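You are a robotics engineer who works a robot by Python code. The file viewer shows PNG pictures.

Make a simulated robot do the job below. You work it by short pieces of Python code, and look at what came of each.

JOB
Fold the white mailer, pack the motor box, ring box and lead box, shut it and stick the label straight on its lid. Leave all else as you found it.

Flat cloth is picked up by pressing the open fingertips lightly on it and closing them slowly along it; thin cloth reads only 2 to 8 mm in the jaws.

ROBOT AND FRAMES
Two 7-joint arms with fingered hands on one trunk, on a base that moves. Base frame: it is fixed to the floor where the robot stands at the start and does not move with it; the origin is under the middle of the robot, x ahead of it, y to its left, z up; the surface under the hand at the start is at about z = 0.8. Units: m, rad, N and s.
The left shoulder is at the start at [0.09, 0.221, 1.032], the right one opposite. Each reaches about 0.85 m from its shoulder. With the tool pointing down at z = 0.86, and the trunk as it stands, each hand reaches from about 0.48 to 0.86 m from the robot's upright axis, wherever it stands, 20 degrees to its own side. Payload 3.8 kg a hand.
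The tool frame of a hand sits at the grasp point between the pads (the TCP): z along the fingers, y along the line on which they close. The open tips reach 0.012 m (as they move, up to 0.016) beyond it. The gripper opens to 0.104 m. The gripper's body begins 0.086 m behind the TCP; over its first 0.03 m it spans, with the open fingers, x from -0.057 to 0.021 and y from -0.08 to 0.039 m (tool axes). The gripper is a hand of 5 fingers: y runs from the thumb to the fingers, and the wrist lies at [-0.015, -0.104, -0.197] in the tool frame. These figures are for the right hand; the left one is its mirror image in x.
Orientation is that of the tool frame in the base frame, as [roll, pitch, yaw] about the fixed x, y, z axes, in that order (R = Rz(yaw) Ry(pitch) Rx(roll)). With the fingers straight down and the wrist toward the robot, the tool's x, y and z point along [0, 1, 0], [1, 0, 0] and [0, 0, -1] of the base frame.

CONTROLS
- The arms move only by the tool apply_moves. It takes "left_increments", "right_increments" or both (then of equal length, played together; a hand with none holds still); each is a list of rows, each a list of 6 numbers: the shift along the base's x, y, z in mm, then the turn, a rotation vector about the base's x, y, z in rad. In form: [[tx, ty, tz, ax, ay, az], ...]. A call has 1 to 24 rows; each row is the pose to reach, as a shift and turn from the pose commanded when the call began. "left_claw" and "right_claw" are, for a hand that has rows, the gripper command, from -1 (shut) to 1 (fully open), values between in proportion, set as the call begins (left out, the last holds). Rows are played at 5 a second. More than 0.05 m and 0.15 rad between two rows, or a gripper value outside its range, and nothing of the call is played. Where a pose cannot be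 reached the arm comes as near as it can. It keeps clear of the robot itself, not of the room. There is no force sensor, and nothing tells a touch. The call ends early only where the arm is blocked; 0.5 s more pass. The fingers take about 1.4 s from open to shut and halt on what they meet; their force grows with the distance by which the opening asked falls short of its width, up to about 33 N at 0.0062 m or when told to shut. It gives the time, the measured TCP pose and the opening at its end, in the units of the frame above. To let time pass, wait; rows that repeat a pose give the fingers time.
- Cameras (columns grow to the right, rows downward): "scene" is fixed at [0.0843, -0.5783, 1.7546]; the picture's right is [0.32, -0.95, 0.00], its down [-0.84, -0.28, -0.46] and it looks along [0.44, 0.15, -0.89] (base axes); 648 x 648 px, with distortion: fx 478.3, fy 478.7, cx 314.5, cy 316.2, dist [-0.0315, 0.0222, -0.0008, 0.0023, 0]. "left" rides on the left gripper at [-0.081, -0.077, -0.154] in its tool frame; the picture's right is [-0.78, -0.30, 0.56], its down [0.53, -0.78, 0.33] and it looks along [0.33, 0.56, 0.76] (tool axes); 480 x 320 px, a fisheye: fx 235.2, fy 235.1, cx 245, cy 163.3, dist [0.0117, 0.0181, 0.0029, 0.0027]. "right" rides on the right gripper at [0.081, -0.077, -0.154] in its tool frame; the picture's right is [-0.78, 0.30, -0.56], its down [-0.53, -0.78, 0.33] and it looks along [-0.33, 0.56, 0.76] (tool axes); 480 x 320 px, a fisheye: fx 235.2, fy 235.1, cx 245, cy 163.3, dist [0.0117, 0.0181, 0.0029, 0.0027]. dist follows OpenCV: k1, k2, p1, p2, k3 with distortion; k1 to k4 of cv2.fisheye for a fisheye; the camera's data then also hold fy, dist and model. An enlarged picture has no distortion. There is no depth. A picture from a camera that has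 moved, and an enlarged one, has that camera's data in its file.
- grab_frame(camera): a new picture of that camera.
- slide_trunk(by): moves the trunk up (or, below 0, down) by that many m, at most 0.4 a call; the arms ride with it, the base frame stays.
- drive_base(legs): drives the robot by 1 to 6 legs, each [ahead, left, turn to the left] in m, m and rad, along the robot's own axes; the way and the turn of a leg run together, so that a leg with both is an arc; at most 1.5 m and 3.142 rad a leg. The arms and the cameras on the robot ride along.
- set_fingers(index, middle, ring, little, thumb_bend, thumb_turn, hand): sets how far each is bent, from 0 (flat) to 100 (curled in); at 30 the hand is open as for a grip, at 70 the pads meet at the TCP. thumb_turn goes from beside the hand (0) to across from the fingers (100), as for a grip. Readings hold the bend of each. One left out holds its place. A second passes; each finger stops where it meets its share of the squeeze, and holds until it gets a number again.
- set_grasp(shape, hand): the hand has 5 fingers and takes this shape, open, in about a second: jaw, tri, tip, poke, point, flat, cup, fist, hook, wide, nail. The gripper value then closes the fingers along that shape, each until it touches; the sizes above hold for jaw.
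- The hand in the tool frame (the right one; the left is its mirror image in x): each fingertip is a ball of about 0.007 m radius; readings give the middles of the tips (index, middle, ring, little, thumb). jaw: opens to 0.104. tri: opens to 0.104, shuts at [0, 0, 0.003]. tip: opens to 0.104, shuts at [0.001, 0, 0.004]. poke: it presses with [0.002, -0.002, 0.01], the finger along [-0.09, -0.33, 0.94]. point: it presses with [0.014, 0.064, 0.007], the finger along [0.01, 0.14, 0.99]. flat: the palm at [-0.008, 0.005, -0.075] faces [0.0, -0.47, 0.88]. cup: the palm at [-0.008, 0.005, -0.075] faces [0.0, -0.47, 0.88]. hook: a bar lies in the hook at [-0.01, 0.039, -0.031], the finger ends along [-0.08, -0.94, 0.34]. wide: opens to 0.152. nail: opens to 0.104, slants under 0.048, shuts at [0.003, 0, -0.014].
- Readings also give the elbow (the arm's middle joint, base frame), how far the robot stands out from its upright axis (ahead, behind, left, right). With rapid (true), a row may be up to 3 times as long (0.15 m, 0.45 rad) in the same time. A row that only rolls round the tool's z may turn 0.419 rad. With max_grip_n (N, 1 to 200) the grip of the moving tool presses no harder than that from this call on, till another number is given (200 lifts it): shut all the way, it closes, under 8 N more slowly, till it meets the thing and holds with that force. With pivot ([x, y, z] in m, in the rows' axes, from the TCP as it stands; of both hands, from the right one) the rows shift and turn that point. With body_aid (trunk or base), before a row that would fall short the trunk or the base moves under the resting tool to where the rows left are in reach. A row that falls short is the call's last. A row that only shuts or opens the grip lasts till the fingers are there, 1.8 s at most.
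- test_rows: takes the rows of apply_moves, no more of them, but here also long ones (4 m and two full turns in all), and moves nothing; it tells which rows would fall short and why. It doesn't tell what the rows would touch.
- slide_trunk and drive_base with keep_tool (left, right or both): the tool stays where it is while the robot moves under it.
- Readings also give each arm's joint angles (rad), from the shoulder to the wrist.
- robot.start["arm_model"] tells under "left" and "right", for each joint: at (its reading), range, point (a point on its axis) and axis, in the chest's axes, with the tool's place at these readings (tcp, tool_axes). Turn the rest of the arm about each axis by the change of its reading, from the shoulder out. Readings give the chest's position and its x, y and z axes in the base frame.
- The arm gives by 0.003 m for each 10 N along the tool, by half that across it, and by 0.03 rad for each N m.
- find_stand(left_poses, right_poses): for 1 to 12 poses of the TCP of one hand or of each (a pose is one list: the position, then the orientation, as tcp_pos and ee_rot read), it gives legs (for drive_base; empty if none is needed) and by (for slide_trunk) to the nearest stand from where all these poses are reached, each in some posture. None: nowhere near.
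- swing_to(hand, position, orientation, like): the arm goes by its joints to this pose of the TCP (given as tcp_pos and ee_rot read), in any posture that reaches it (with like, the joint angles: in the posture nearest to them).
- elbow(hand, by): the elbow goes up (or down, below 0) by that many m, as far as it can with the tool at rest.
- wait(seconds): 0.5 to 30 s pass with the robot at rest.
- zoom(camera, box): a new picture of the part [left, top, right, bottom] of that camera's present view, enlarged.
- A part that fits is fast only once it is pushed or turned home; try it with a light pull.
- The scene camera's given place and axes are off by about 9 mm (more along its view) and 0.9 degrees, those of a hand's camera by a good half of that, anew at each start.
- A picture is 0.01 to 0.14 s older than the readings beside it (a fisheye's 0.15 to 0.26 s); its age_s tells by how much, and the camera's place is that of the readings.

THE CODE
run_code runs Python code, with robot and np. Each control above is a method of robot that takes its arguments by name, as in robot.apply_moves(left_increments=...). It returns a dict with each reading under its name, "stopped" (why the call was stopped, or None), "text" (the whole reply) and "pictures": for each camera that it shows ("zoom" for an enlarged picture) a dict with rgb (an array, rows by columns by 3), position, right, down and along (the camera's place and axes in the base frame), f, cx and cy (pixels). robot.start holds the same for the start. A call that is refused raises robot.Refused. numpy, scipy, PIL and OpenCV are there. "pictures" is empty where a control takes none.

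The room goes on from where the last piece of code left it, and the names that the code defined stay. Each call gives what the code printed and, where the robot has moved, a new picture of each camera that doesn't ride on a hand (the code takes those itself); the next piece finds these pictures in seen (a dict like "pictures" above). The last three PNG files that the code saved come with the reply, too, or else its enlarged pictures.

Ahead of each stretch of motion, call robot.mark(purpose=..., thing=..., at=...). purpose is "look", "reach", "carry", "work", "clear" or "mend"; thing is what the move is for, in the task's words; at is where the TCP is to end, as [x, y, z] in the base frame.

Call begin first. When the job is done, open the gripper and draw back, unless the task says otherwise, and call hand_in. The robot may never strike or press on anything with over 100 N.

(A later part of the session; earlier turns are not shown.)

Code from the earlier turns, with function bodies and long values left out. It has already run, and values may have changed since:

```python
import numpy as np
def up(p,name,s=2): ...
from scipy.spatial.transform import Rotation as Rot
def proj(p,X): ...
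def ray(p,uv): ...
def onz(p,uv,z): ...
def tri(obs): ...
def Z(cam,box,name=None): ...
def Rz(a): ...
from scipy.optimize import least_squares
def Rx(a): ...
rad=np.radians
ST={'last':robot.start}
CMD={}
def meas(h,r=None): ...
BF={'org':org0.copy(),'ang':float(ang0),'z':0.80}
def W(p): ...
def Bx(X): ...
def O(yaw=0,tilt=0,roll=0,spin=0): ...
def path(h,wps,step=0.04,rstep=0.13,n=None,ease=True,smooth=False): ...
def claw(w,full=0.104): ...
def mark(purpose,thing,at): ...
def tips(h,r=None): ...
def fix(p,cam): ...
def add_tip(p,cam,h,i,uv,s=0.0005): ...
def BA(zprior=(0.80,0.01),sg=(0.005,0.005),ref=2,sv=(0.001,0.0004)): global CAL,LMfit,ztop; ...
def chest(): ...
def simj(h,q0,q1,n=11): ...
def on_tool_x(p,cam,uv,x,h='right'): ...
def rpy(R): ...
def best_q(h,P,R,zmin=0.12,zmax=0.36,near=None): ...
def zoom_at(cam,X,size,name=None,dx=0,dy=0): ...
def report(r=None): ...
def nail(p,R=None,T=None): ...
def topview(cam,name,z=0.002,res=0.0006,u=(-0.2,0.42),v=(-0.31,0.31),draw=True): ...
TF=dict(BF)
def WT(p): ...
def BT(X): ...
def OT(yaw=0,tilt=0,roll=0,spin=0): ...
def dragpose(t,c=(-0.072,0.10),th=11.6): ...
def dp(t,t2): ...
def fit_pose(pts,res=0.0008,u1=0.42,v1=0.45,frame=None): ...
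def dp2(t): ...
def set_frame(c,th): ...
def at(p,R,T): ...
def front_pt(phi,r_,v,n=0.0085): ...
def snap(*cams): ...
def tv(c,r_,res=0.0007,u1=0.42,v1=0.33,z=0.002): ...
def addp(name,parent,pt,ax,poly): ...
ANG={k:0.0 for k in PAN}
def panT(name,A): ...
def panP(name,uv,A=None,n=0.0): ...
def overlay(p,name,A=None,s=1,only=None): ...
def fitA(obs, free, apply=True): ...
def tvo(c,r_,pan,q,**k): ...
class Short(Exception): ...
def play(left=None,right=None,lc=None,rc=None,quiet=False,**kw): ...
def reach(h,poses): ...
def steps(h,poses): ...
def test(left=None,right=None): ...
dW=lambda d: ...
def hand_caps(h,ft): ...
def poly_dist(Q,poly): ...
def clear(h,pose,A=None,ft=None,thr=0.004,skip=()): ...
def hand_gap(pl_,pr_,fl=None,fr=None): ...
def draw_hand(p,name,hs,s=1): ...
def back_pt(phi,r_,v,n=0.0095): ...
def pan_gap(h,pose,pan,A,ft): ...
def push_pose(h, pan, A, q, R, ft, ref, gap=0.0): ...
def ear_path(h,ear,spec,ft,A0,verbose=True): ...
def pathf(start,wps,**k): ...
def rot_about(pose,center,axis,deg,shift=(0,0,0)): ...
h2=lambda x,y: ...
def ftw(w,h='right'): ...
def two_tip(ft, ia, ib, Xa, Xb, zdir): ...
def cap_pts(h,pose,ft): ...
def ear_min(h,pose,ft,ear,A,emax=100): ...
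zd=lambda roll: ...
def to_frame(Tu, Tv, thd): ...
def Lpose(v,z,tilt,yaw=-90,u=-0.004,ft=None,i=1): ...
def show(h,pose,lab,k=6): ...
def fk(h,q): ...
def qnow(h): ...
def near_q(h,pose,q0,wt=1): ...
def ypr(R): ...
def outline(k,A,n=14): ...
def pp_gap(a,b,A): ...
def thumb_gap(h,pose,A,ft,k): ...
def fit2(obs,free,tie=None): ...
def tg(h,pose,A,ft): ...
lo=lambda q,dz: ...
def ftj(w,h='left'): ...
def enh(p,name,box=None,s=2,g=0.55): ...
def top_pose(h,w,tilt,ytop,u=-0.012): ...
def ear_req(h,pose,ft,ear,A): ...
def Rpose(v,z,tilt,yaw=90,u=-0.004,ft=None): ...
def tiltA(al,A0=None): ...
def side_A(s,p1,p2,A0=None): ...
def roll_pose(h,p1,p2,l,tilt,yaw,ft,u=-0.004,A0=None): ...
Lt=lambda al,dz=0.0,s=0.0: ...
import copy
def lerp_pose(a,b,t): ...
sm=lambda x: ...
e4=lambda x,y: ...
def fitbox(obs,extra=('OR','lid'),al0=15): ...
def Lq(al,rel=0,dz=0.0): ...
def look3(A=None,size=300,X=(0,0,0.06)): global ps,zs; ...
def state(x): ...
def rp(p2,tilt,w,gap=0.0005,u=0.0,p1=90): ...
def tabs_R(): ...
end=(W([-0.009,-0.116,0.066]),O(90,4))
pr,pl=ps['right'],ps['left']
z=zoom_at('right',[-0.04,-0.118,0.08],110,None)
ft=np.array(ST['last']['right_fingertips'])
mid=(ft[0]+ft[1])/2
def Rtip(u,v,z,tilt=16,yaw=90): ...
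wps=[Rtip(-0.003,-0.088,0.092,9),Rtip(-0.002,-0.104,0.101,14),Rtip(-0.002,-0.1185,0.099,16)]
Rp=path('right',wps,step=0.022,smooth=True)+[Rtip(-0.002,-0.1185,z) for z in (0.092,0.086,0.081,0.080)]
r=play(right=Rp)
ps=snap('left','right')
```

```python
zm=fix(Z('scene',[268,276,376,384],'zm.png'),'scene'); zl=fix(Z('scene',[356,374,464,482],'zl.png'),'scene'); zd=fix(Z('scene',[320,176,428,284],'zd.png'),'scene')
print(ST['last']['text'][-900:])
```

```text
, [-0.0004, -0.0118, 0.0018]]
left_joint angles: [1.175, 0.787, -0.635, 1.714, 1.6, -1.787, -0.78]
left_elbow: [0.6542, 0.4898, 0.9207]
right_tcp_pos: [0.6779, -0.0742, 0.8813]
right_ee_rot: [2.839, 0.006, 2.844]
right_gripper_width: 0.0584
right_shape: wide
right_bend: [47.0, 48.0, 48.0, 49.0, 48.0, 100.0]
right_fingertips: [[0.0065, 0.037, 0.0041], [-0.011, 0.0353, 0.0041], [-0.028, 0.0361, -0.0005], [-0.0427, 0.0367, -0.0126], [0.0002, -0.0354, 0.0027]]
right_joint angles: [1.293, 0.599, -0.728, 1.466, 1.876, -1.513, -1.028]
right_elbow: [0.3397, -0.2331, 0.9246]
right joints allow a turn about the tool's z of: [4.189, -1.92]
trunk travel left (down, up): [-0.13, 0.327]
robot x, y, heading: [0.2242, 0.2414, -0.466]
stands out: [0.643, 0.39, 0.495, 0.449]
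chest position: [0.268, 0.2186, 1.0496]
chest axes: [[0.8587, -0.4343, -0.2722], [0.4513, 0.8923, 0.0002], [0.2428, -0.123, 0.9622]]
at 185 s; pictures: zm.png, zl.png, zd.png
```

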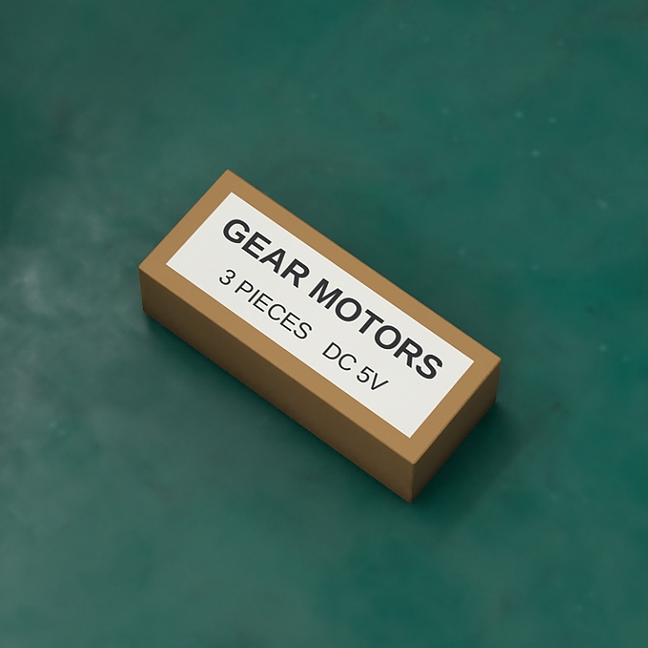

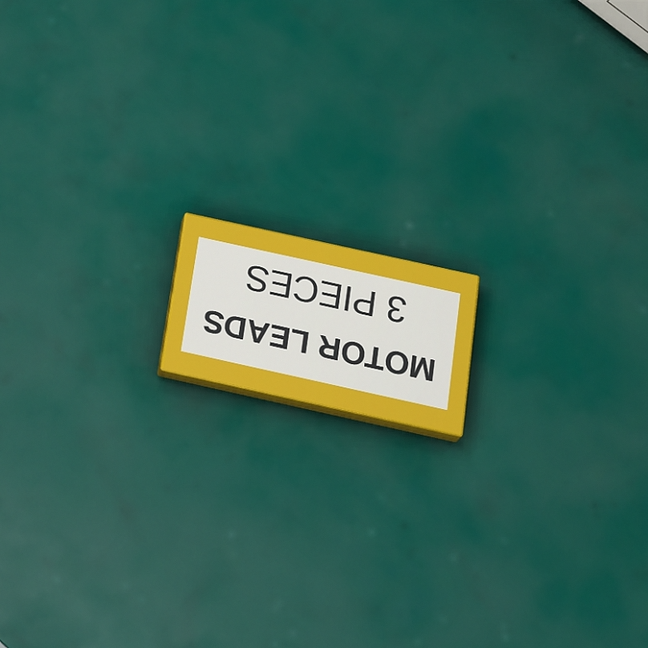

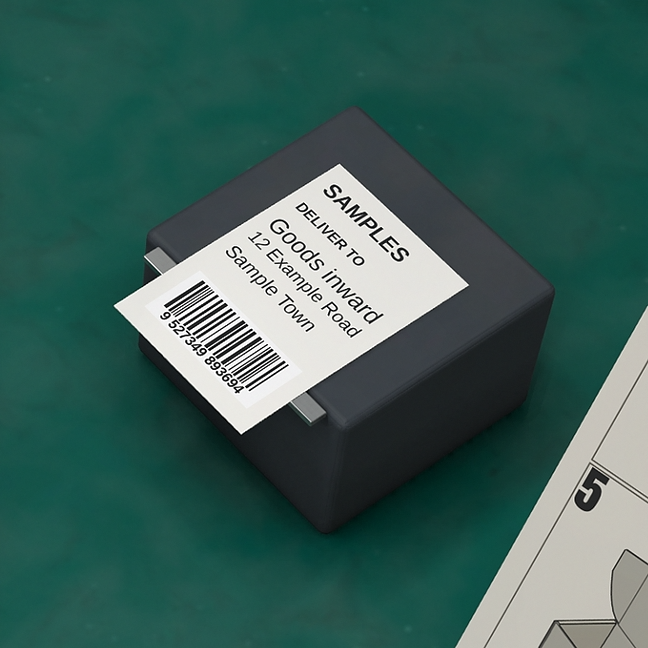

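```python
def fitcuboid(obs,x0,fixed={}):
    # obs: (pic,(col,row),(sa,sb,top)); params in T: u,v,ang(deg, direction of the long axis a),La,Lb,H
    names=['u','v','ang','La','Lb','H']; free=[n for n in names if n not in fixed]
    def pt(P,s):
        return WT(np.array([P['u'],P['v'],0])+Rz(rad(P['ang']))@np.array([s[0]*P['La']/2,s[1]*P['Lb']/2,s[2]*P['H']]))
    def f(x):
        P=dict(fixed,**dict(zip(free,x))); res=[]
        for p,uv,s in obs:
            d=ray(p,[uv])[0]; y=pt(P,s)-p['position']; res+=list((y-d*(y@d))*1000)
        return np.array(res)
    s=least_squares(f,[x0[n] for n in free]); P=dict(fixed,**dict(zip(free,s.x)))
    print({k:round(float(v),4) for k,v in P.items()},'res',np.linalg.norm(s.fun.reshape(-1,3),axis=1).round(1)); return P
# long axis a toward +v (left), b = a turned +90 => toward the robot
MOT=fitcuboid([(zm,(227,169),(1,-1,1)),(zm,(139,266),(1,1,1)),(zm,(413,464),(-1,1,1)),(zm,(501,357),(-1,-1,1)),(zm,(143,310),(1,1,0)),(zm,(412,503),(-1,1,0)),(zm,(496,399),(-1,-1,0))],dict(u=.025,v=-.45,ang=83,La=.12,Lb=.05,H=.045))
LEA=fitcuboid([(zl,(185,212),(1,-1,1)),(zl,(159,370),(1,1,1)),(zl,(462,437),(-1,1,1)),(zl,(479,276),(-1,-1,1)),(zl,(158,376),(1,1,0)),(zl,(458,442),(-1,1,0))],dict(u=0,v=-.73,ang=120,La=.1,Lb=.055,H=.02))
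DIS=fitcuboid([(zd,(357,105),(1,1,1)),(zd,(556,287),(1,-1,1)),(zd,(338,428),(-1,-1,1)),(zd,(146,234),(-1,1,1)),(zd,(326,535),(-1,-1,0)),(zd,(527,402),(1,-1,0))],dict(u=.3,v=-.36,ang=-5,La=.13,Lb=.12,H=.07))
for z in (0.072,DIS['H']+0.001):
    print([BT(onz(zd,[uv],WT([0,0,z])[2])[0]).round(4) for uv in [(113,306),(242,433),(469,285),(340,163)]])
print(TF, BF['z'])
```

```text
{'u': 0.0245, 'v': -0.4535, 'ang': 96.8714, 'La': 0.1251, 'Lb': 0.0517, 'H': 0.0353} res [0.3 0.4 0.6 0.4 0.1 0.6 0.2]
{'u': 0.0014, 'v': -0.7262, 'ang': 122.4227, 'La': 0.1004, 'Lb': 0.0553, 'H': 0.0068} res [0.1 0.3 0.1 0.2 0.3 0.1]
{'u': 0.3077, 'v': -0.3614, 'ang': -7.6491, 'La': 0.1095, 'Lb': 0.1178, 'H': 0.0721} res [0.3 0.6 1.6 0.1 1.5 0.9]
[array([ 0.2264, -0.311 ,  0.072 ]), array([ 0.2174, -0.3871,  0.072 ]), array([ 0.3315, -0.4019,  0.072 ]), array([ 0.342 , -0.3256,  0.072 ])]
[array([ 0.2258, -0.3116,  0.0731]), array([ 0.2167, -0.3876,  0.0731]), array([ 0.3307, -0.4024,  0.0731]), array([ 0.3412, -0.3262,  0.0731])]
{'org': array([ 0.7066, -0.0279]), 'ang': -0.4698777410654027, 'z': 0.7982377799697716} 0.7989377799697717
at 185 s; pictures: none, as the robot has not moved
```

```python
def PT(u,v,z,yaw=0,tilt=0,roll=0,spin=0): return (WT([u,v,z]),OT(yaw,tilt,roll,spin))
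cur=BT(meas('right')[0]); print(cur)
a=rad(MOT['ang']); gm=np.array([MOT['u'],MOT['v']])+0.003*np.array([np.cos(a),np.sin(a)])
wps=[(CMD['right'][0]+[0,0,0.028]+dW([0,-0.006,0]),CMD['right'][1]),PT(0.005,-0.17,0.135,80,10),PT(0.015,-0.36,0.125,30,2),PT(gm[0],gm[1],0.095,MOT['ang']-90,0)]
Rp=path('right',wps,step=0.04,rstep=0.125,smooth=True)
for p in Rp[:7]: print(BT(p[0]).round(3),clear('right',p,ANG,ftj(0.08,'right'),0.012))
test(right=Rp); print(len(Rp))
```

```text
[-0.0046 -0.0542  0.0831]
[-0.004 -0.059  0.102] 
[-0.002 -0.076  0.116] 
[ 0.    -0.108  0.126] 
[ 0.003 -0.145  0.133] 
[ 0.005 -0.176  0.135] 
[ 0.007 -0.203  0.135] 
[ 0.008 -0.228  0.134] 
right d 0.457..0.501 step 0.038 0.116 every row is in reach
17
at 185 s; pictures: scene
```

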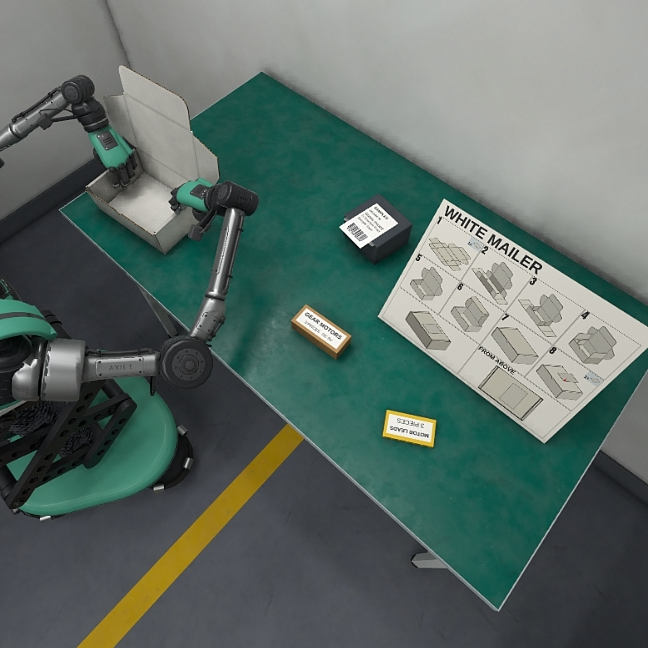

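```python
mark('reach','motor box',Rp[-1][0])
r=play(right=Rp)
ps=snap('left','right')
def zoomT(cam,X,size,name=None): return zoom_at(cam,Bx(WT(X)),size,name)
zr=zoomT('right',[0.41,-0.51,0.01],70,'zr.png')
```

```text
left tcp [-0.008   0.117   0.0433] err mm [1.7 2.1 5.6] rot [ 0.001 -0.008  0.009] w 0.0036 q [ 1.18  0.79 -0.63  1.72  1.6  -1.79 -0.78] elb [-0.19  0.37  0.12]
right tcp [-0.0426 -0.5536  0.0945] err mm [-0.1 -0.2  0.2] rot [ 0.002 -0.001 -0.001] w 0.0567 q [ 1.11  1.4  -0.58  1.59  1.46 -1.18 -0.  ] elb [-0.46 -0.52  0.21]
at 189 s; pictures: scene, l.png, r.png, zr.png
```

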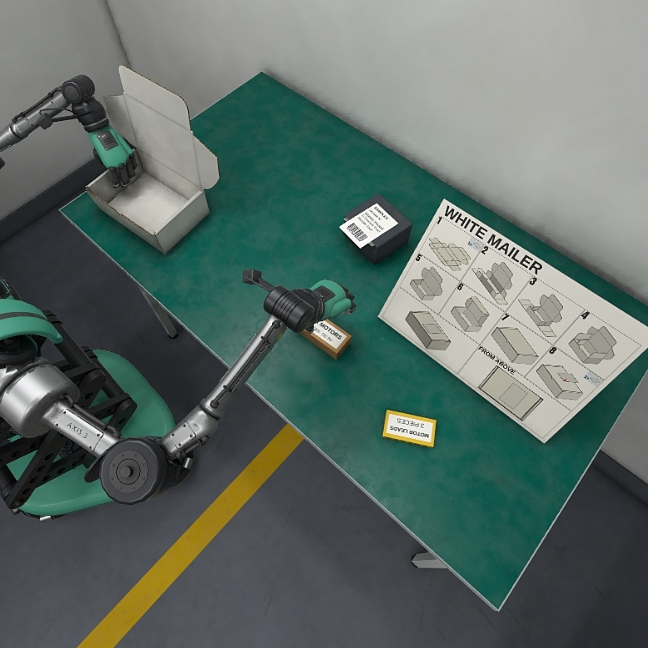

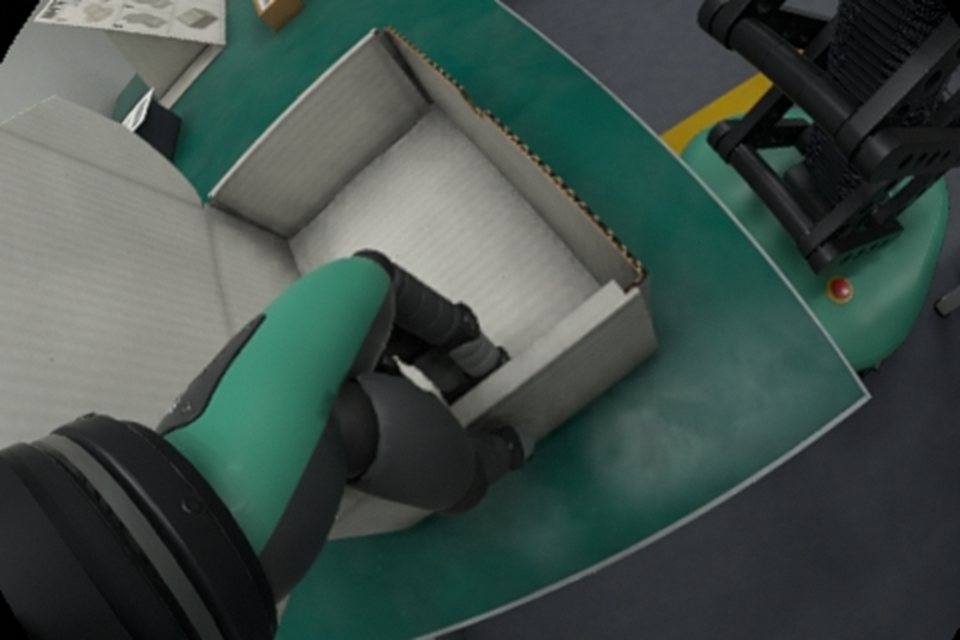

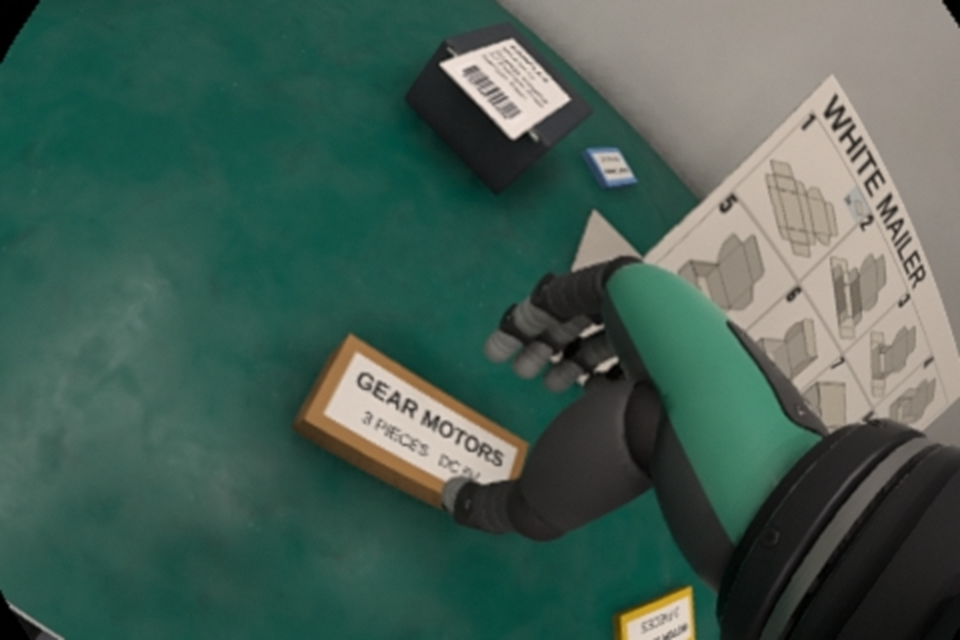

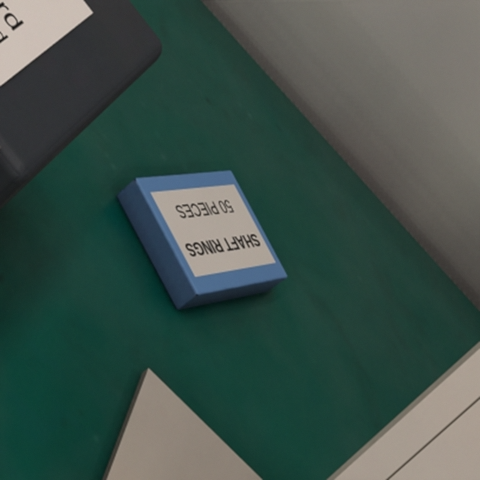

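```python
pr=ps['right']
RIN=fitcuboid([(zr,(136,178),(-1,1,1)),(zr,(232,171),(1,1,1)),(zr,(287,277),(1,-1,1)),(zr,(196,294),(-1,-1,1)),(zr,(117,195),(-1,1,0)),(zr,(179,310),(-1,-1,0)),(zr,(270,291),(1,-1,0))],dict(u=.41,v=-.51,ang=-30,La=.07,Lb=.05,H=.015))
MOT2=fitcuboid([(pr,h2(352,334),(1,-1,1)),(pr,h2(301,418),(1,1,1)),(pr,h2(529,443),(-1,-1,1)),(pr,h2(294,429),(1,1,0))],MOT,fixed=dict(La=MOT['La'],Lb=MOT['Lb'],H=MOT['H']))
print('card foot corner',BT(onz(zr,[(148,368)],TF['z']+0.002)[0]).round(3),BT(onz(pr,[h2(571,268)],TF['z']+0.002)[0]).round(3),BT(onz(zr,[(262,479)],TF['z']+0.002)[0]).round(3))
sc=fix(robot.grab_frame(camera='scene')['pictures']['scene'],'scene')
print('card top-left',BT(tri([(pr,h2(832,75)),(sc,(444,199))])[0]) if True else None)
print('card bottom-left',BT(onz(sc,[(377,317)],TF['z'])[0]).round(3),'bottom right',BT(onz(sc,[(545,442)],TF['z'])[0]).round(3))
zl2=zoomT('right',[0.0,-0.726,0.0],90,'zl2.png'); zd2=zoomT('right',[0.27,-0.36,0.06],110,'zd2.png')
```

```text
{'u': 0.4213, 'v': -0.5006, 'ang': -29.9554, 'La': 0.0698, 'Lb': 0.0493, 'H': 0.0094} res [0.2 0.1 0.4 0.5 0.3 0.6 0.3]
{'La': 0.1251, 'Lb': 0.0517, 'H': 0.0353, 'u': 0.0238, 'v': -0.4502, 'ang': 96.4194} res [0.7 1.7 0.8 1.7]
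card foot corner [ 0.335 -0.502  0.002] [ 0.24  -0.503  0.002] [ 0.338 -0.563  0.002]
card top-left [ 0.2987 -0.5052  0.2636]
card bottom-left [ 0.146 -0.511  0.   ] bottom right [ 0.172 -0.935  0.   ]
at 189 s; pictures: zl2.png, zd2.png
```

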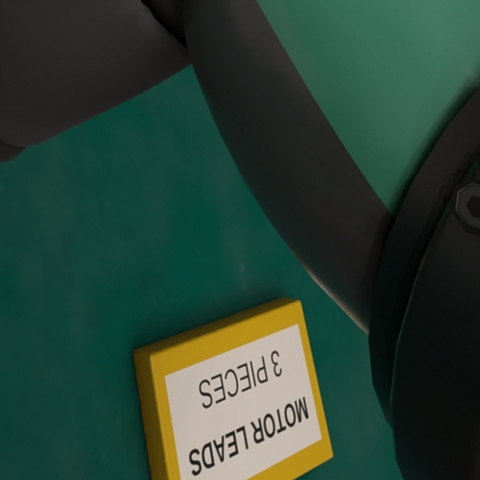

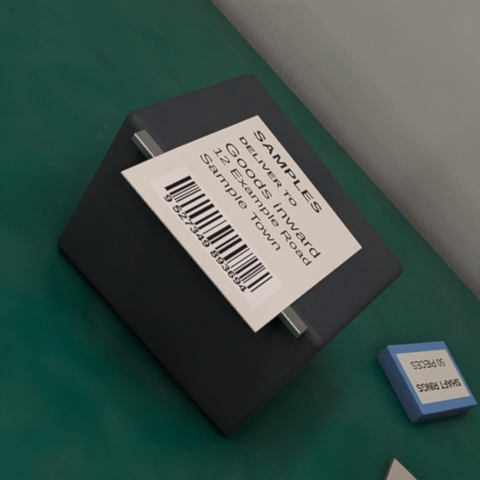

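```python
LEA2=fitcuboid([(zl2,(149,356),(1,-1,1)),(zl2,(133,348),(1,-1,0)),(zl2,(300,301),(-1,-1,1)),(zl2,(333,457),(-1,1,1)),(zl2,(284,297),(-1,-1,0))],LEA,fixed=dict(La=0.1004,Lb=0.0553))
for a,b in [((113,306),(121,171)),((242,433),(254,332)),((469,285),(362,247)),((340,163),(258,114))]:
    t=tri([(zd,a),(zd2,b)]); print('label',BT(t[0]).round(4),t[1] if len(t)>1 else '')
print(np.round(robot.start['arm_model']['right']['range'],2)); print(np.round(robot.start['arm_model']['left']['range'],2))
```

```text
{'La': 0.1004, 'Lb': 0.0553, 'u': -0.0019, 'v': -0.7235, 'ang': 121.7675, 'H': 0.0076} res [0.6 0.6 0.3 0.3 0.2]
label [ 0.2268 -0.3108  0.0717] [array([ 0.3, -0.1]), array([-0.3,  0.2])]
label [ 0.2184 -0.3866  0.0701] [array([0.5, 0.9]), array([-0.3, -0.9])]
label [ 0.331  -0.4026  0.0724] [array([0.7, 1.3]), array([-0.3, -1.3])]
label [ 0.3416 -0.3264  0.0724] [array([1. , 1.1]), array([-0.5, -1.3])]
[[-1.15  2.97]
 [-0.4   2.57]
 [-2.57  2.57]
 [ 0.03  2.51]
 [-2.86  2.86]
 [-2.01  2.01]
 [-3.    3.  ]]
[[-1.15  2.97]
 [-0.4   2.57]
 [-2.57  2.57]
 [ 0.03  2.51]
 [-2.86  2.86]
 [-2.01  2.01]
 [-3.    3.  ]]
at 189 s; pictures: none, as the robot has not moved
```

```python
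zb=fix(Z('scene',[0,270,260,530],'zb.png'),'scene')
zb2=fix(Z('left',[290,0,480,190],'zb2.png'),'left')
ringpose=PT(RIN['u'],RIN['v'],0.012,-30,0,-10)
print('wrist',BT(ringpose[0]+ringpose[1]@np.array([-0.015,-0.104,-0.197])))
f=robot.find_stand(right_poses=[list(map(float,ringpose[0]))+list(map(float,Rot.from_matrix(ringpose[1]).as_euler('xyz')))]); print(f['text'][:400])
x,y,t=ST['last']['robot x, y, heading']; print(BT([x,y,0]),np.degrees(t-TF['ang']))
```

```text
wrist [ 0.3409 -0.4317  0.2086]
legs: [[0.3, -0.225, 0.0]]
by: 0.0
[-0.5521  0.0217 -0.7982] 0.22217819709213651
at 189 s; pictures: scene, zb.png, zb2.png
```

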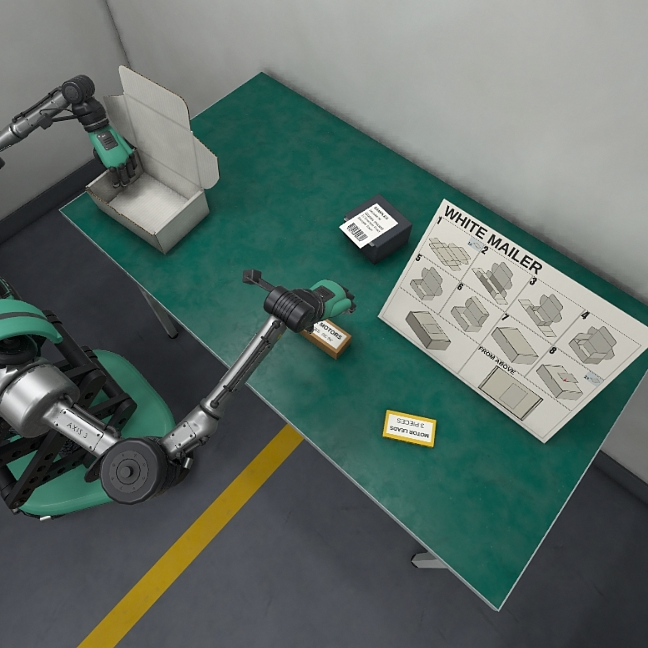

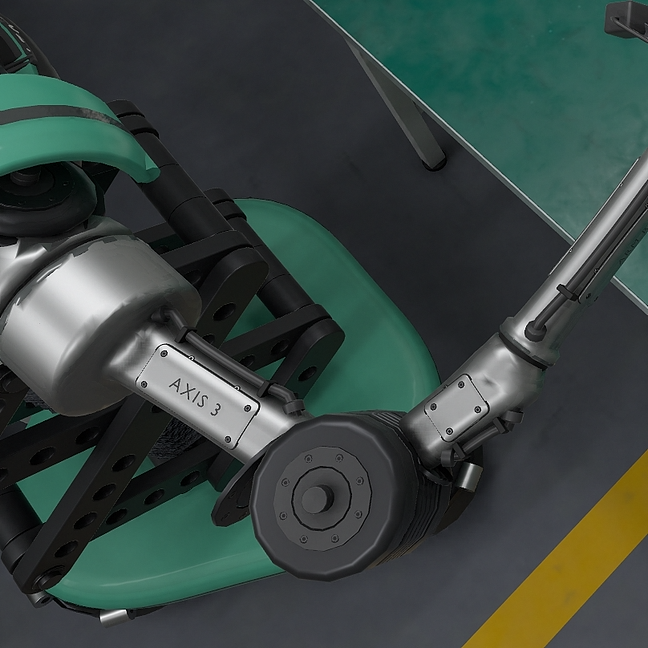

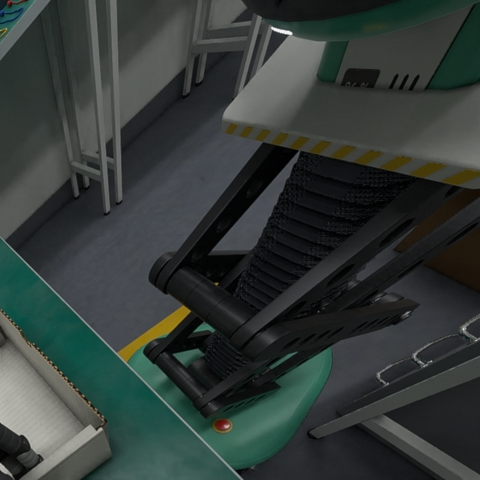

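```python
x,y,t=ST['last']['robot x, y, heading']; RB=lambda X:Rz(-t)@(np.array(X)-[x,y,0])
print('knee right',RB(tri([(zb2,(160,272)),(zb,(250,258))])[0]).round(3),tri([(zb2,(160,272)),(zb,(250,258))])[1])
print('knee left',RB(tri([(zb2,(255,340)),(zb,(122,118))])[0]).round(3),tri([(zb2,(255,340)),(zb,(122,118))])[1])
def onplane_y(p,uv,y0):
    o=RB(p['position']); d=Rz(-t)@ray(p,[uv])[0]; return o+d*(y0-o[1])/d[1]
c=onplane_y(zb2,(385,90),0); print('torso foot',c.round(3))
for z in (c[2]-0.02,c[2],c[2]+0.02): print('platform',z,RB(onz(zb2,[(222,121)],z)[0]).round(3),RB(onz(zb2,[(479,166)],z)[0]).round(3))
print('torso belly',onplane_y(zb2,(330,38),0).round(3))
print('base front',RB(onz(zb,[(385,300)],0.25)[0]).round(3),RB(onz(zb,[(385,300)],0.15)[0]).round(3))
print(RB(chest()[0]))
```

```text
knee right [ 0.159 -0.116  0.659] [array([-1.9,  1.3]), array([-3.6,  0.8])]
knee left [0.157 0.108 0.664] [array([ 2.5, -0.9]), array([2.8, 0. ])]
torso foot [0.023 0.    0.798]
platform 0.777858737529449 [ 0.048 -0.163  0.778] [0.045 0.115 0.778]
platform 0.797858737529449 [ 0.08  -0.13   0.798] [0.077 0.126 0.798]
platform 0.817858737529449 [ 0.112 -0.097  0.818] [0.109 0.136 0.818]
torso belly [0.123 0.    0.872]
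base front [ 0.227 -0.047  0.25 ] [0.226 0.003 0.15 ]
[ 0.0504 -0.001   1.0483]
at 189 s; pictures: none, as the robot has not moved
```

```python
def flapA(beta,psi,tau=0,A0=None,B=85):
    return dict(A0 or ANG,B=B,lid=beta+90-B,DL=psi,DR=psi,tuck=tau)
def flap_pose(h,beta,psi,delta,pitch,hh=0.112,s=0.052,A0=None,T=(0,0,0.003)):
    sg=1 if h=='left' else -1; A=flapA(beta,psi,A0=A0); R,t=panT('D'+h[0].upper(),A)
    X=R@np.array([0.158+hh,sg*(0.111+s),0.001])+t; n=R[:,2]; up_=R[:,0]; out=sg*R[:,1]
    y=-n; z=-(out*np.cos(rad(pitch))+up_*np.sin(rad(pitch))); x=np.cross(y,z)
    M=np.stack([x,y,z],1)@Rx(rad(delta))
    return at(X,Rz(BF['ang'])@M,T),A
BFs=copy.deepcopy(BF)
x,y,t=ST['last']['robot x, y, heading']
FL_=[(-7,0,-25,25),(-5,30,-12,25),(0,60,3,25),(5,95,25,25),(25,96,26,45),(48,96,26,66)]
for dist in (0.56,0.60,0.64):
    BF['org']=np.array([x+dist*np.cos(t),y+dist*np.sin(t)]); BF['ang']=t
    print(dist)
    for st in FL_:
        (pr_,A),(pl_,_)=flap_pose('right',*st),flap_pose('left',*st)
        b,d=best_q('right',*pr_,zmin=0.05)
        print(' ',st,'tcp',Bx(pr_[0]).round(3),'wr',Bx(pr_[0]+pr_[1]@np.array([-0.015,-0.104,-0.197])).round(3),'d %.3f'%d,None if b is None else (round(b[0],2),b[1].round(2),Bx(b[2]).round(2)),'|',clear('right',pr_,A,ftj(0.003,'right'),0.004) if dist==0.6 else '',hand_gap(pl_,pr_,ftj(0.003,'left'),ftj(0.003,'right')) if dist==0.6 else '')
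BF.update(copy.deepcopy(BFs))
```

```text
0.56
  (-7, 0, -25, 25) tcp [ 0.099 -0.165  0.191] wr [-0.072 -0.294  0.256] d 0.406 (np.float64(1.36), array([ 1.33,  1.13, -0.92,  1.91,  1.02, -0.59,  1.65]), array([-0.34, -0.48,  0.18])) |  
  (-5, 30, -12, 25) tcp [ 0.069 -0.158  0.194] wr [-0.13  -0.226  0.27 ] d 0.343 (np.float64(0.89), array([ 1.14,  1.  , -0.68,  2.17,  0.54, -1.11,  2.09]), array([-0.33, -0.46,  0.14])) |  
  (0, 60, 3, 25) tcp [ 0.039 -0.138  0.192] wr [-0.172 -0.152  0.264] d 0.309 (np.float64(0.48), array([ 1.37,  0.93, -0.99,  2.3 ,  0.3 , -1.52,  2.52]), array([-0.29, -0.44,  0.16])) |  
  (5, 95, 25, 25) tcp [ 0.022 -0.107  0.187] wr [-0.19  -0.078  0.249] d 0.316 (np.float64(0.34), array([ 2.33,  0.69, -1.99,  2.27, -2.52,  1.65,  0.29]), array([-0.25, -0.39,  0.34])) |  
  (25, 96, 26, 45) tcp [-0.011 -0.106  0.159] wr [-0.223 -0.081  0.222] d 0.286 (np.float64(0.33), array([ 2.39,  0.66, -2.11,  2.39,  0.61, -1.67, -2.67]), array([-0.25, -0.38,  0.35])) |  
  (48, 96, 26, 66) tcp [-0.034 -0.106  0.116] wr [-0.25  -0.088  0.171] d 0.268 (np.float64(0.3), array([ 2.34,  0.6 , -2.25,  2.45,  0.46, -1.71, -2.48]), array([-0.24, -0.37,  0.34])) |  
0.6
  (-7, 0, -25, 25) tcp [ 0.099 -0.165  0.191] wr [-0.072 -0.294  0.256] d 0.446 (np.float64(1.44), array([ 1.46,  1.03, -1.04,  1.74,  1.1 , -0.56,  1.55]), array([-0.35, -0.46,  0.19])) | DR:r3-1 t3-t3 303
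  (-5, 30, -12, 25) tcp [ 0.069 -0.158  0.194] wr [-0.13  -0.226  0.27 ] d 0.383 (np.float64(0.95), array([ 1.25,  0.94, -0.78,  2.01,  0.55, -1.05,  2.05]), array([-0.34, -0.45,  0.15])) | DR:i3-0 t3-t3 284
  (0, 60, 3, 25) tcp [ 0.039 -0.138  0.192] wr [-0.172 -0.152  0.264] d 0.348 (np.float64(0.55), array([ 1.32,  0.83, -0.92,  2.15,  0.26, -1.46,  2.42]), array([-0.32, -0.42,  0.15])) | DR:i3-0 cam-cam 213
  (5, 95, 25, 25) tcp [ 0.022 -0.107  0.187] wr [-0.19  -0.078  0.249] d 0.352 (np.float64(0.36), array([ 2.39,  0.63, -2.08,  2.13, -2.5 ,  1.52,  0.3 ]), array([-0.29, -0.37,  0.36])) | DR:t3-4 wrist-wrist 76
  (25, 96, 26, 45) tcp [-0.011 -0.106  0.159] wr [-0.223 -0.081  0.222] d 0.321 (np.float64(0.31), array([ 2.36,  0.65, -2.11,  2.25, -2.56,  1.57,  0.42]), array([-0.29, -0.38,  0.35])) | DR:t3-4 wrist-wrist 83
  (48, 96, 26, 66) tcp [-0.034 -0.106  0.116] wr [-0.25  -0.088  0.171] d 0.302 (np.float64(0.37), array([ 2.25,  0.65, -2.18,  2.33,  0.41, -1.63, -2.6 ]), array([-0.28, -0.38,  0.32])) | FR:l3-9 DR:t3-4 OR:l3-8 SR:l3-4 IR:l3-5 wrist-wrist 96
0.64
  (-7, 0, -25, 25) tcp [ 0.099 -0.165  0.191] wr [-0.072 -0.294  0.256] d 0.485 (np.float64(1.33), array([ 1.56,  0.93, -1.13,  1.55,  1.2 , -0.52,  1.43]), array([-0.36, -0.44,  0.19])) |  
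  (-5, 30, -12, 25) tcp [ 0.069 -0.158  0.194] wr [-0.13  -0.226  0.27 ] d 0.423 (np.float64(0.99), array([ 1.35,  0.87, -0.87,  1.84,  0.57, -0.99,  2.01]), array([-0.36, -0.43,  0.16])) |  
  (0, 60, 3, 25) tcp [ 0.039 -0.138  0.192] wr [-0.172 -0.152  0.264] d 0.387 (np.float64(0.61), array([ 1.29,  0.73, -0.86,  2.  ,  0.23, -1.39,  2.33]), array([-0.34, -0.4 ,  0.13])) |  
  (5, 95, 25, 25) tcp [ 0.022 -0.107  0.187] wr [-0.19  -0.078  0.249] d 0.389 (np.float64(0.35), array([ 1.09,  0.36, -0.72,  1.99, -0.22, -1.66,  2.4 ]), array([-0.33, -0.31,  0.06])) |  
  (25, 96, 26, 45) tcp [-0.011 -0.106  0.159] wr [-0.223 -0.081  0.222] d 0.357 (np.float64(0.32), array([ 1.03,  0.46, -0.79,  2.11, -0.19, -1.68,  2.54]), array([-0.35, -0.33,  0.06])) |  
  (48, 96, 26, 66) tcp [-0.034 -0.106  0.116] wr [-0.25  -0.088  0.171] d 0.337 (np.float64(0.36), array([ 2.24,  0.63, -2.17,  2.19,  0.4 , -1.53, -2.64]), array([-0.31, -0.38,  0.32])) |
at 189 s; pictures: none, as the robot has not moved
```

```python
MOT.update(u=0.024,v=-0.451,ang=96.6)
a=rad(MOT['ang']); gm=np.array([MOT['u'],MOT['v']])+0.005*np.array([np.cos(a),np.sin(a)])
g=PT(gm[0],gm[1],0.023,MOT['ang']-90,0)
Rp=[lerp_pose(CMD['right'],g,t) for t in (0.12,0.4,0.72,0.93,1)]
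Lfree=(meas('left')[0]+np.array([0,0,-0.0003]),CMD['left'][1]); PCn=Bx(meas('left')[0])
Lfree=rot_about(Lfree,PCn,[1,0,0],-9)
Lp=[lerp_pose(CMD['left'],Lfree,t) for t in (0.2,0.45,0.7,0.9,1)]
test(left=Lp,right=Rp)
mark('reach','motor box',g[0])
r=play(left=Lp,right=Rp,rc=claw(0.085,0.152))
print(BT(W(tips('right'))).round(4))
ps=snap('right')
```

```text
left d 0.452..0.452 step 0.001 0.039 every row is in reach
right d 0.472..0.477 step 0.023 0.002 every row is in reach
left tcp [-0.0068  0.118   0.0443] err mm [1.2 1.  1.3] rot [0.011 0.002 0.005] w 0.0027 q [ 1.1   0.83 -0.56  1.71  1.7  -1.71 -0.86] elb [-0.2   0.38  0.11]
right tcp [-0.0411 -0.5483  0.0225] err mm [1.3 0.4 0.2] rot [-0.002  0.001 -0.003] w 0.087 q [ 0.95  1.43 -0.64  1.62  1.44 -0.97  0.03] elb [-0.47 -0.51  0.21]
[[ 0.0733 -0.435   0.019 ]
 [ 0.0739 -0.4506  0.0188]
 [ 0.0773 -0.4677  0.0243]
 [ 0.0791 -0.4826  0.039 ]
 [-0.0255 -0.451   0.0197]]
at 191 s; pictures: scene, r.png
```

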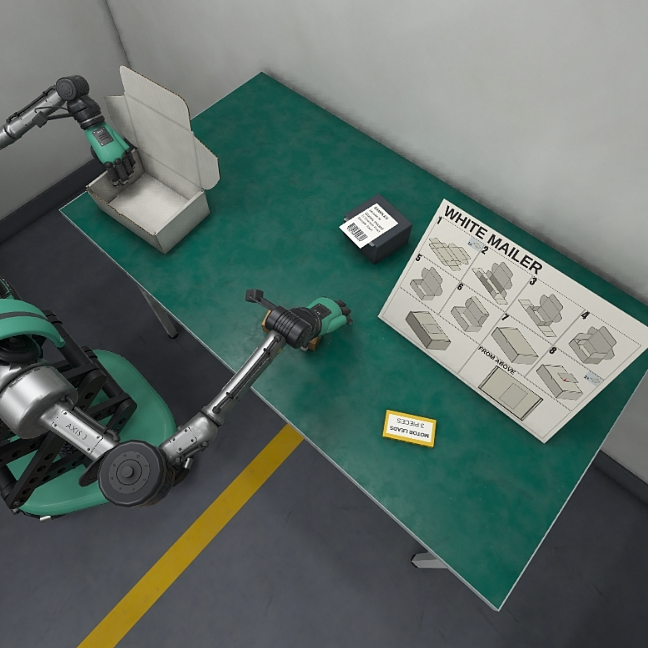

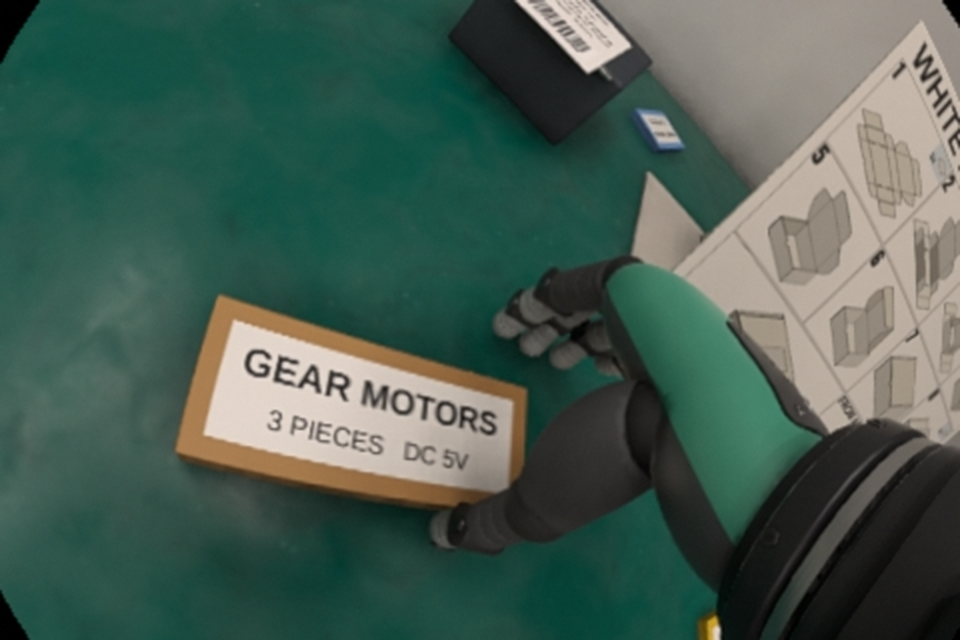

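```python
r=play(right=[CMD['right']],rc=-1,max_grip_n=20)
print(BT(W(tips('right'))).round(4),r['right_bend'])
ps=snap('right','left')
pr=ps['right']
# where the left hand will put the mailer
BST=np.array([-0.395,-0.21]); BH=25.0
tgt=BST+0.61*np.array([np.cos(rad(BH)),np.sin(rad(BH))]); print(tgt)
overlay(ps['left'],'l.png',s=2)
```

```text
left tcp [-0.0068  0.1181  0.0441] err mm [1.1 1.1 1.1] rot [0.009 0.003 0.003] w 0.0035 q [ 1.1   0.83 -0.56  1.71  1.7  -1.71 -0.86] elb [-0.2   0.38  0.11]
right tcp [-0.0412 -0.5481  0.0227] err mm [1.3 0.6 0.4] rot [-0.002  0.001 -0.003] w 0.047 q [ 0.95  1.43 -0.64  1.62  1.44 -0.97  0.03] elb [-0.47 -0.51  0.21]
[[ 0.0386 -0.4375  0.0184]
 [ 0.0321 -0.4557  0.0204]
 [ 0.0327 -0.4711  0.0218]
 [ 0.0858 -0.4819  0.0431]
 [-0.0232 -0.4517  0.0192]] [64.0, 70.0, 71.0, 31.0, 37.0, 99.0]
[0.1578 0.0478]
at 194 s; pictures: scene, r.png, l.png
```

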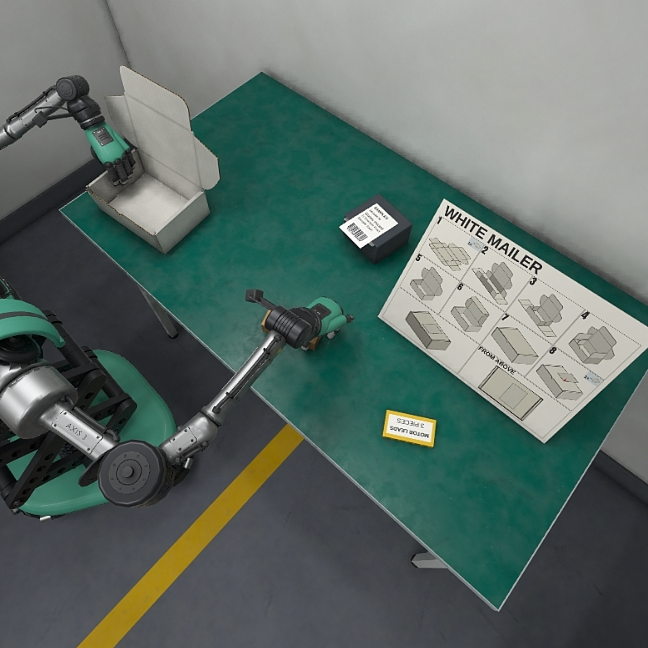

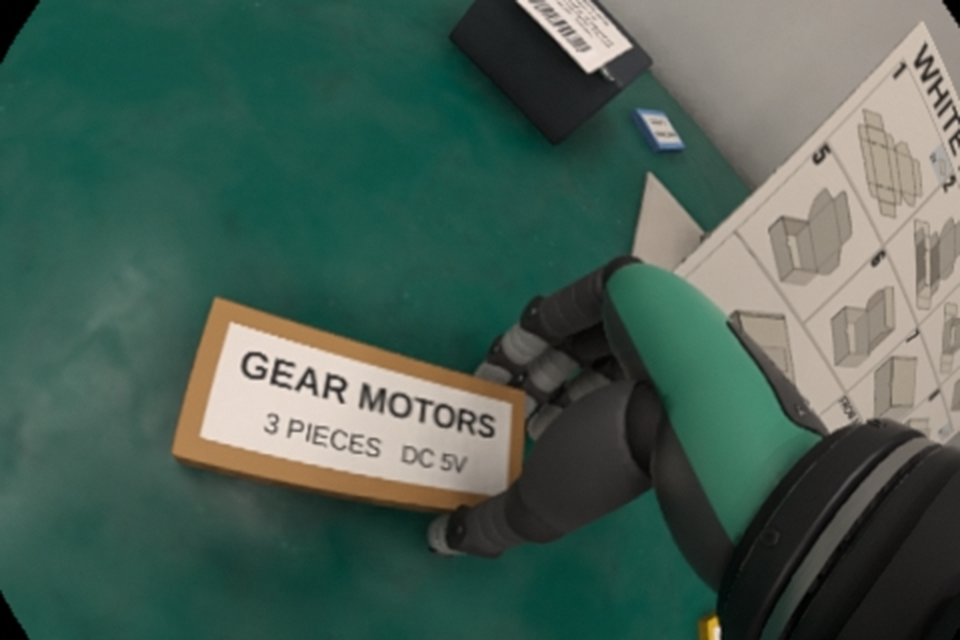

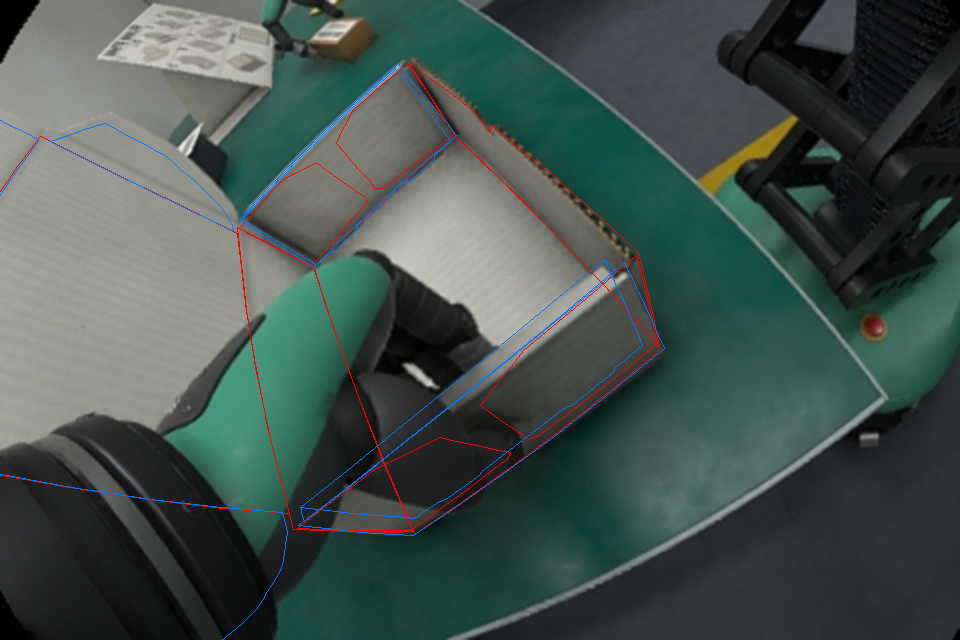

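```python
MOT3=fitcuboid([(pr,h2(218,297),(1,-1,1)),(pr,h2(173,455),(1,1,1)),(pr,h2(525,390),(-1,-1,1))],MOT,fixed=dict(La=MOT['La'],Lb=MOT['Lb'],H=MOT['H']))
zm=fix(Z('scene',[245,276,353,384],'zm.png'),'scene'); zl=fix(Z('scene',[356,374,464,482],'zl.png'),'scene')
zr=zoomT('right',[0.42,-0.50,0.01],70,'zr.png')
```

```text
{'La': 0.1251, 'Lb': 0.0517, 'H': 0.0353, 'u': -0.0132, 'v': -0.4009, 'ang': 113.0556} res [0.3 0.4 0.1]
at 194 s; pictures: zm.png, zl.png, zr.png
```

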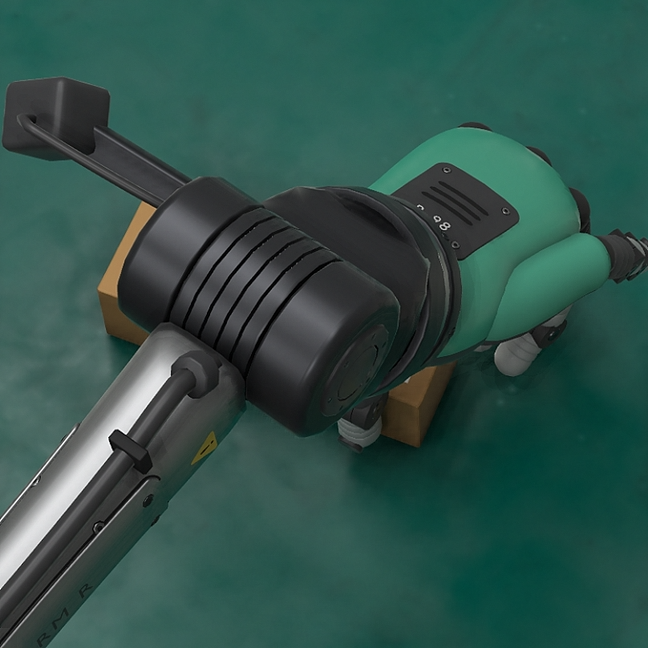

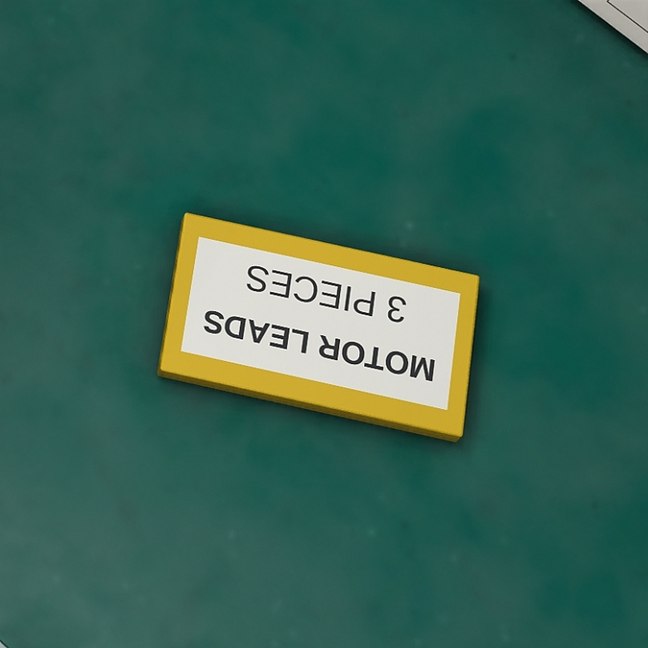

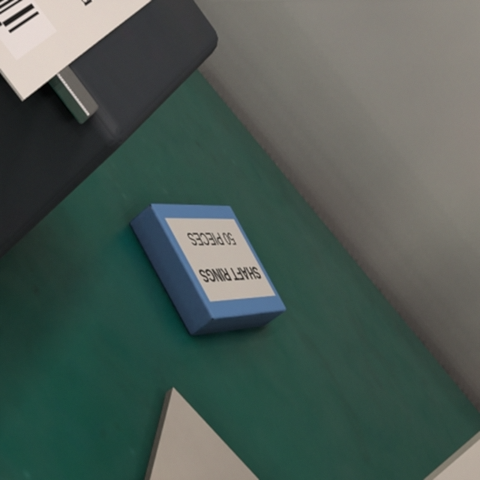

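```python
MOT.update(u=MOT3['u'],v=MOT3['v'],ang=MOT3['ang'])
a=rad(MOT['ang']); gm=np.array([MOT['u'],MOT['v']])+0.005*np.array([np.cos(a),np.sin(a)])
g=PT(gm[0],gm[1],0.023,MOT['ang']-90,0)
Rp=[PT(0.021,-0.446,0.023,7.5),PT(0.013,-0.443,0.024,11),PT(0.002,-0.43,0.025,16),PT(-0.008,-0.412,0.024,20.5),PT(-0.014,-0.399,0.023,22.7),g]
test(right=Rp)
mark('mend','motor box: grip it anew at its middle',g[0])
r=play(right=Rp,rc=claw(0.085,0.152))
ps=snap('right'); pr=ps['right']
def cub_pts(P):
    return np.array([WT(np.array([P['u'],P['v'],0])+Rz(rad(P['ang']))@np.array([a*P['La']/2,b*P['Lb']/2,c*P['H']])) for c in (1,0) for a,b in ((1,1),(1,-1),(-1,-1),(-1,1))])
from PIL import Image,ImageDraw
def ov_cub(p,P,name,s=2):
    I=Image.fromarray(p['rgb']).resize((p['rgb'].shape[1]*s,p['rgb'].shape[0]*s),Image.LANCZOS); d=ImageDraw.Draw(I)
    for x,y in (proj(p,cub_pts(P))+0.5)*s-0.5: d.ellipse([x-3,y-3,x+3,y+3],outline=(255,0,0))
    I.save(name)
ov_cub(pr,MOT,'r.png')
```

```text
right d 0.436..0.470 step 0.021 0.087 every row is in reach
left tcp [-0.007   0.1181  0.0441] err mm [0.9 1.1 1.1] rot [0.009 0.003 0.003] w 0.0034 q [ 1.1   0.83 -0.56  1.71  1.7  -1.71 -0.86] elb [-0.2   0.39  0.12]
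right tcp [-0.0722 -0.493   0.0234] err mm [-0.1  0.3  1.1] rot [-0.003 -0.001 -0.   ] w 0.0852 q [ 0.87  1.57 -0.64  1.78  1.7  -0.89 -0.24] elb [-0.5  -0.52  0.24]
at 196 s; pictures: scene, r.png
```

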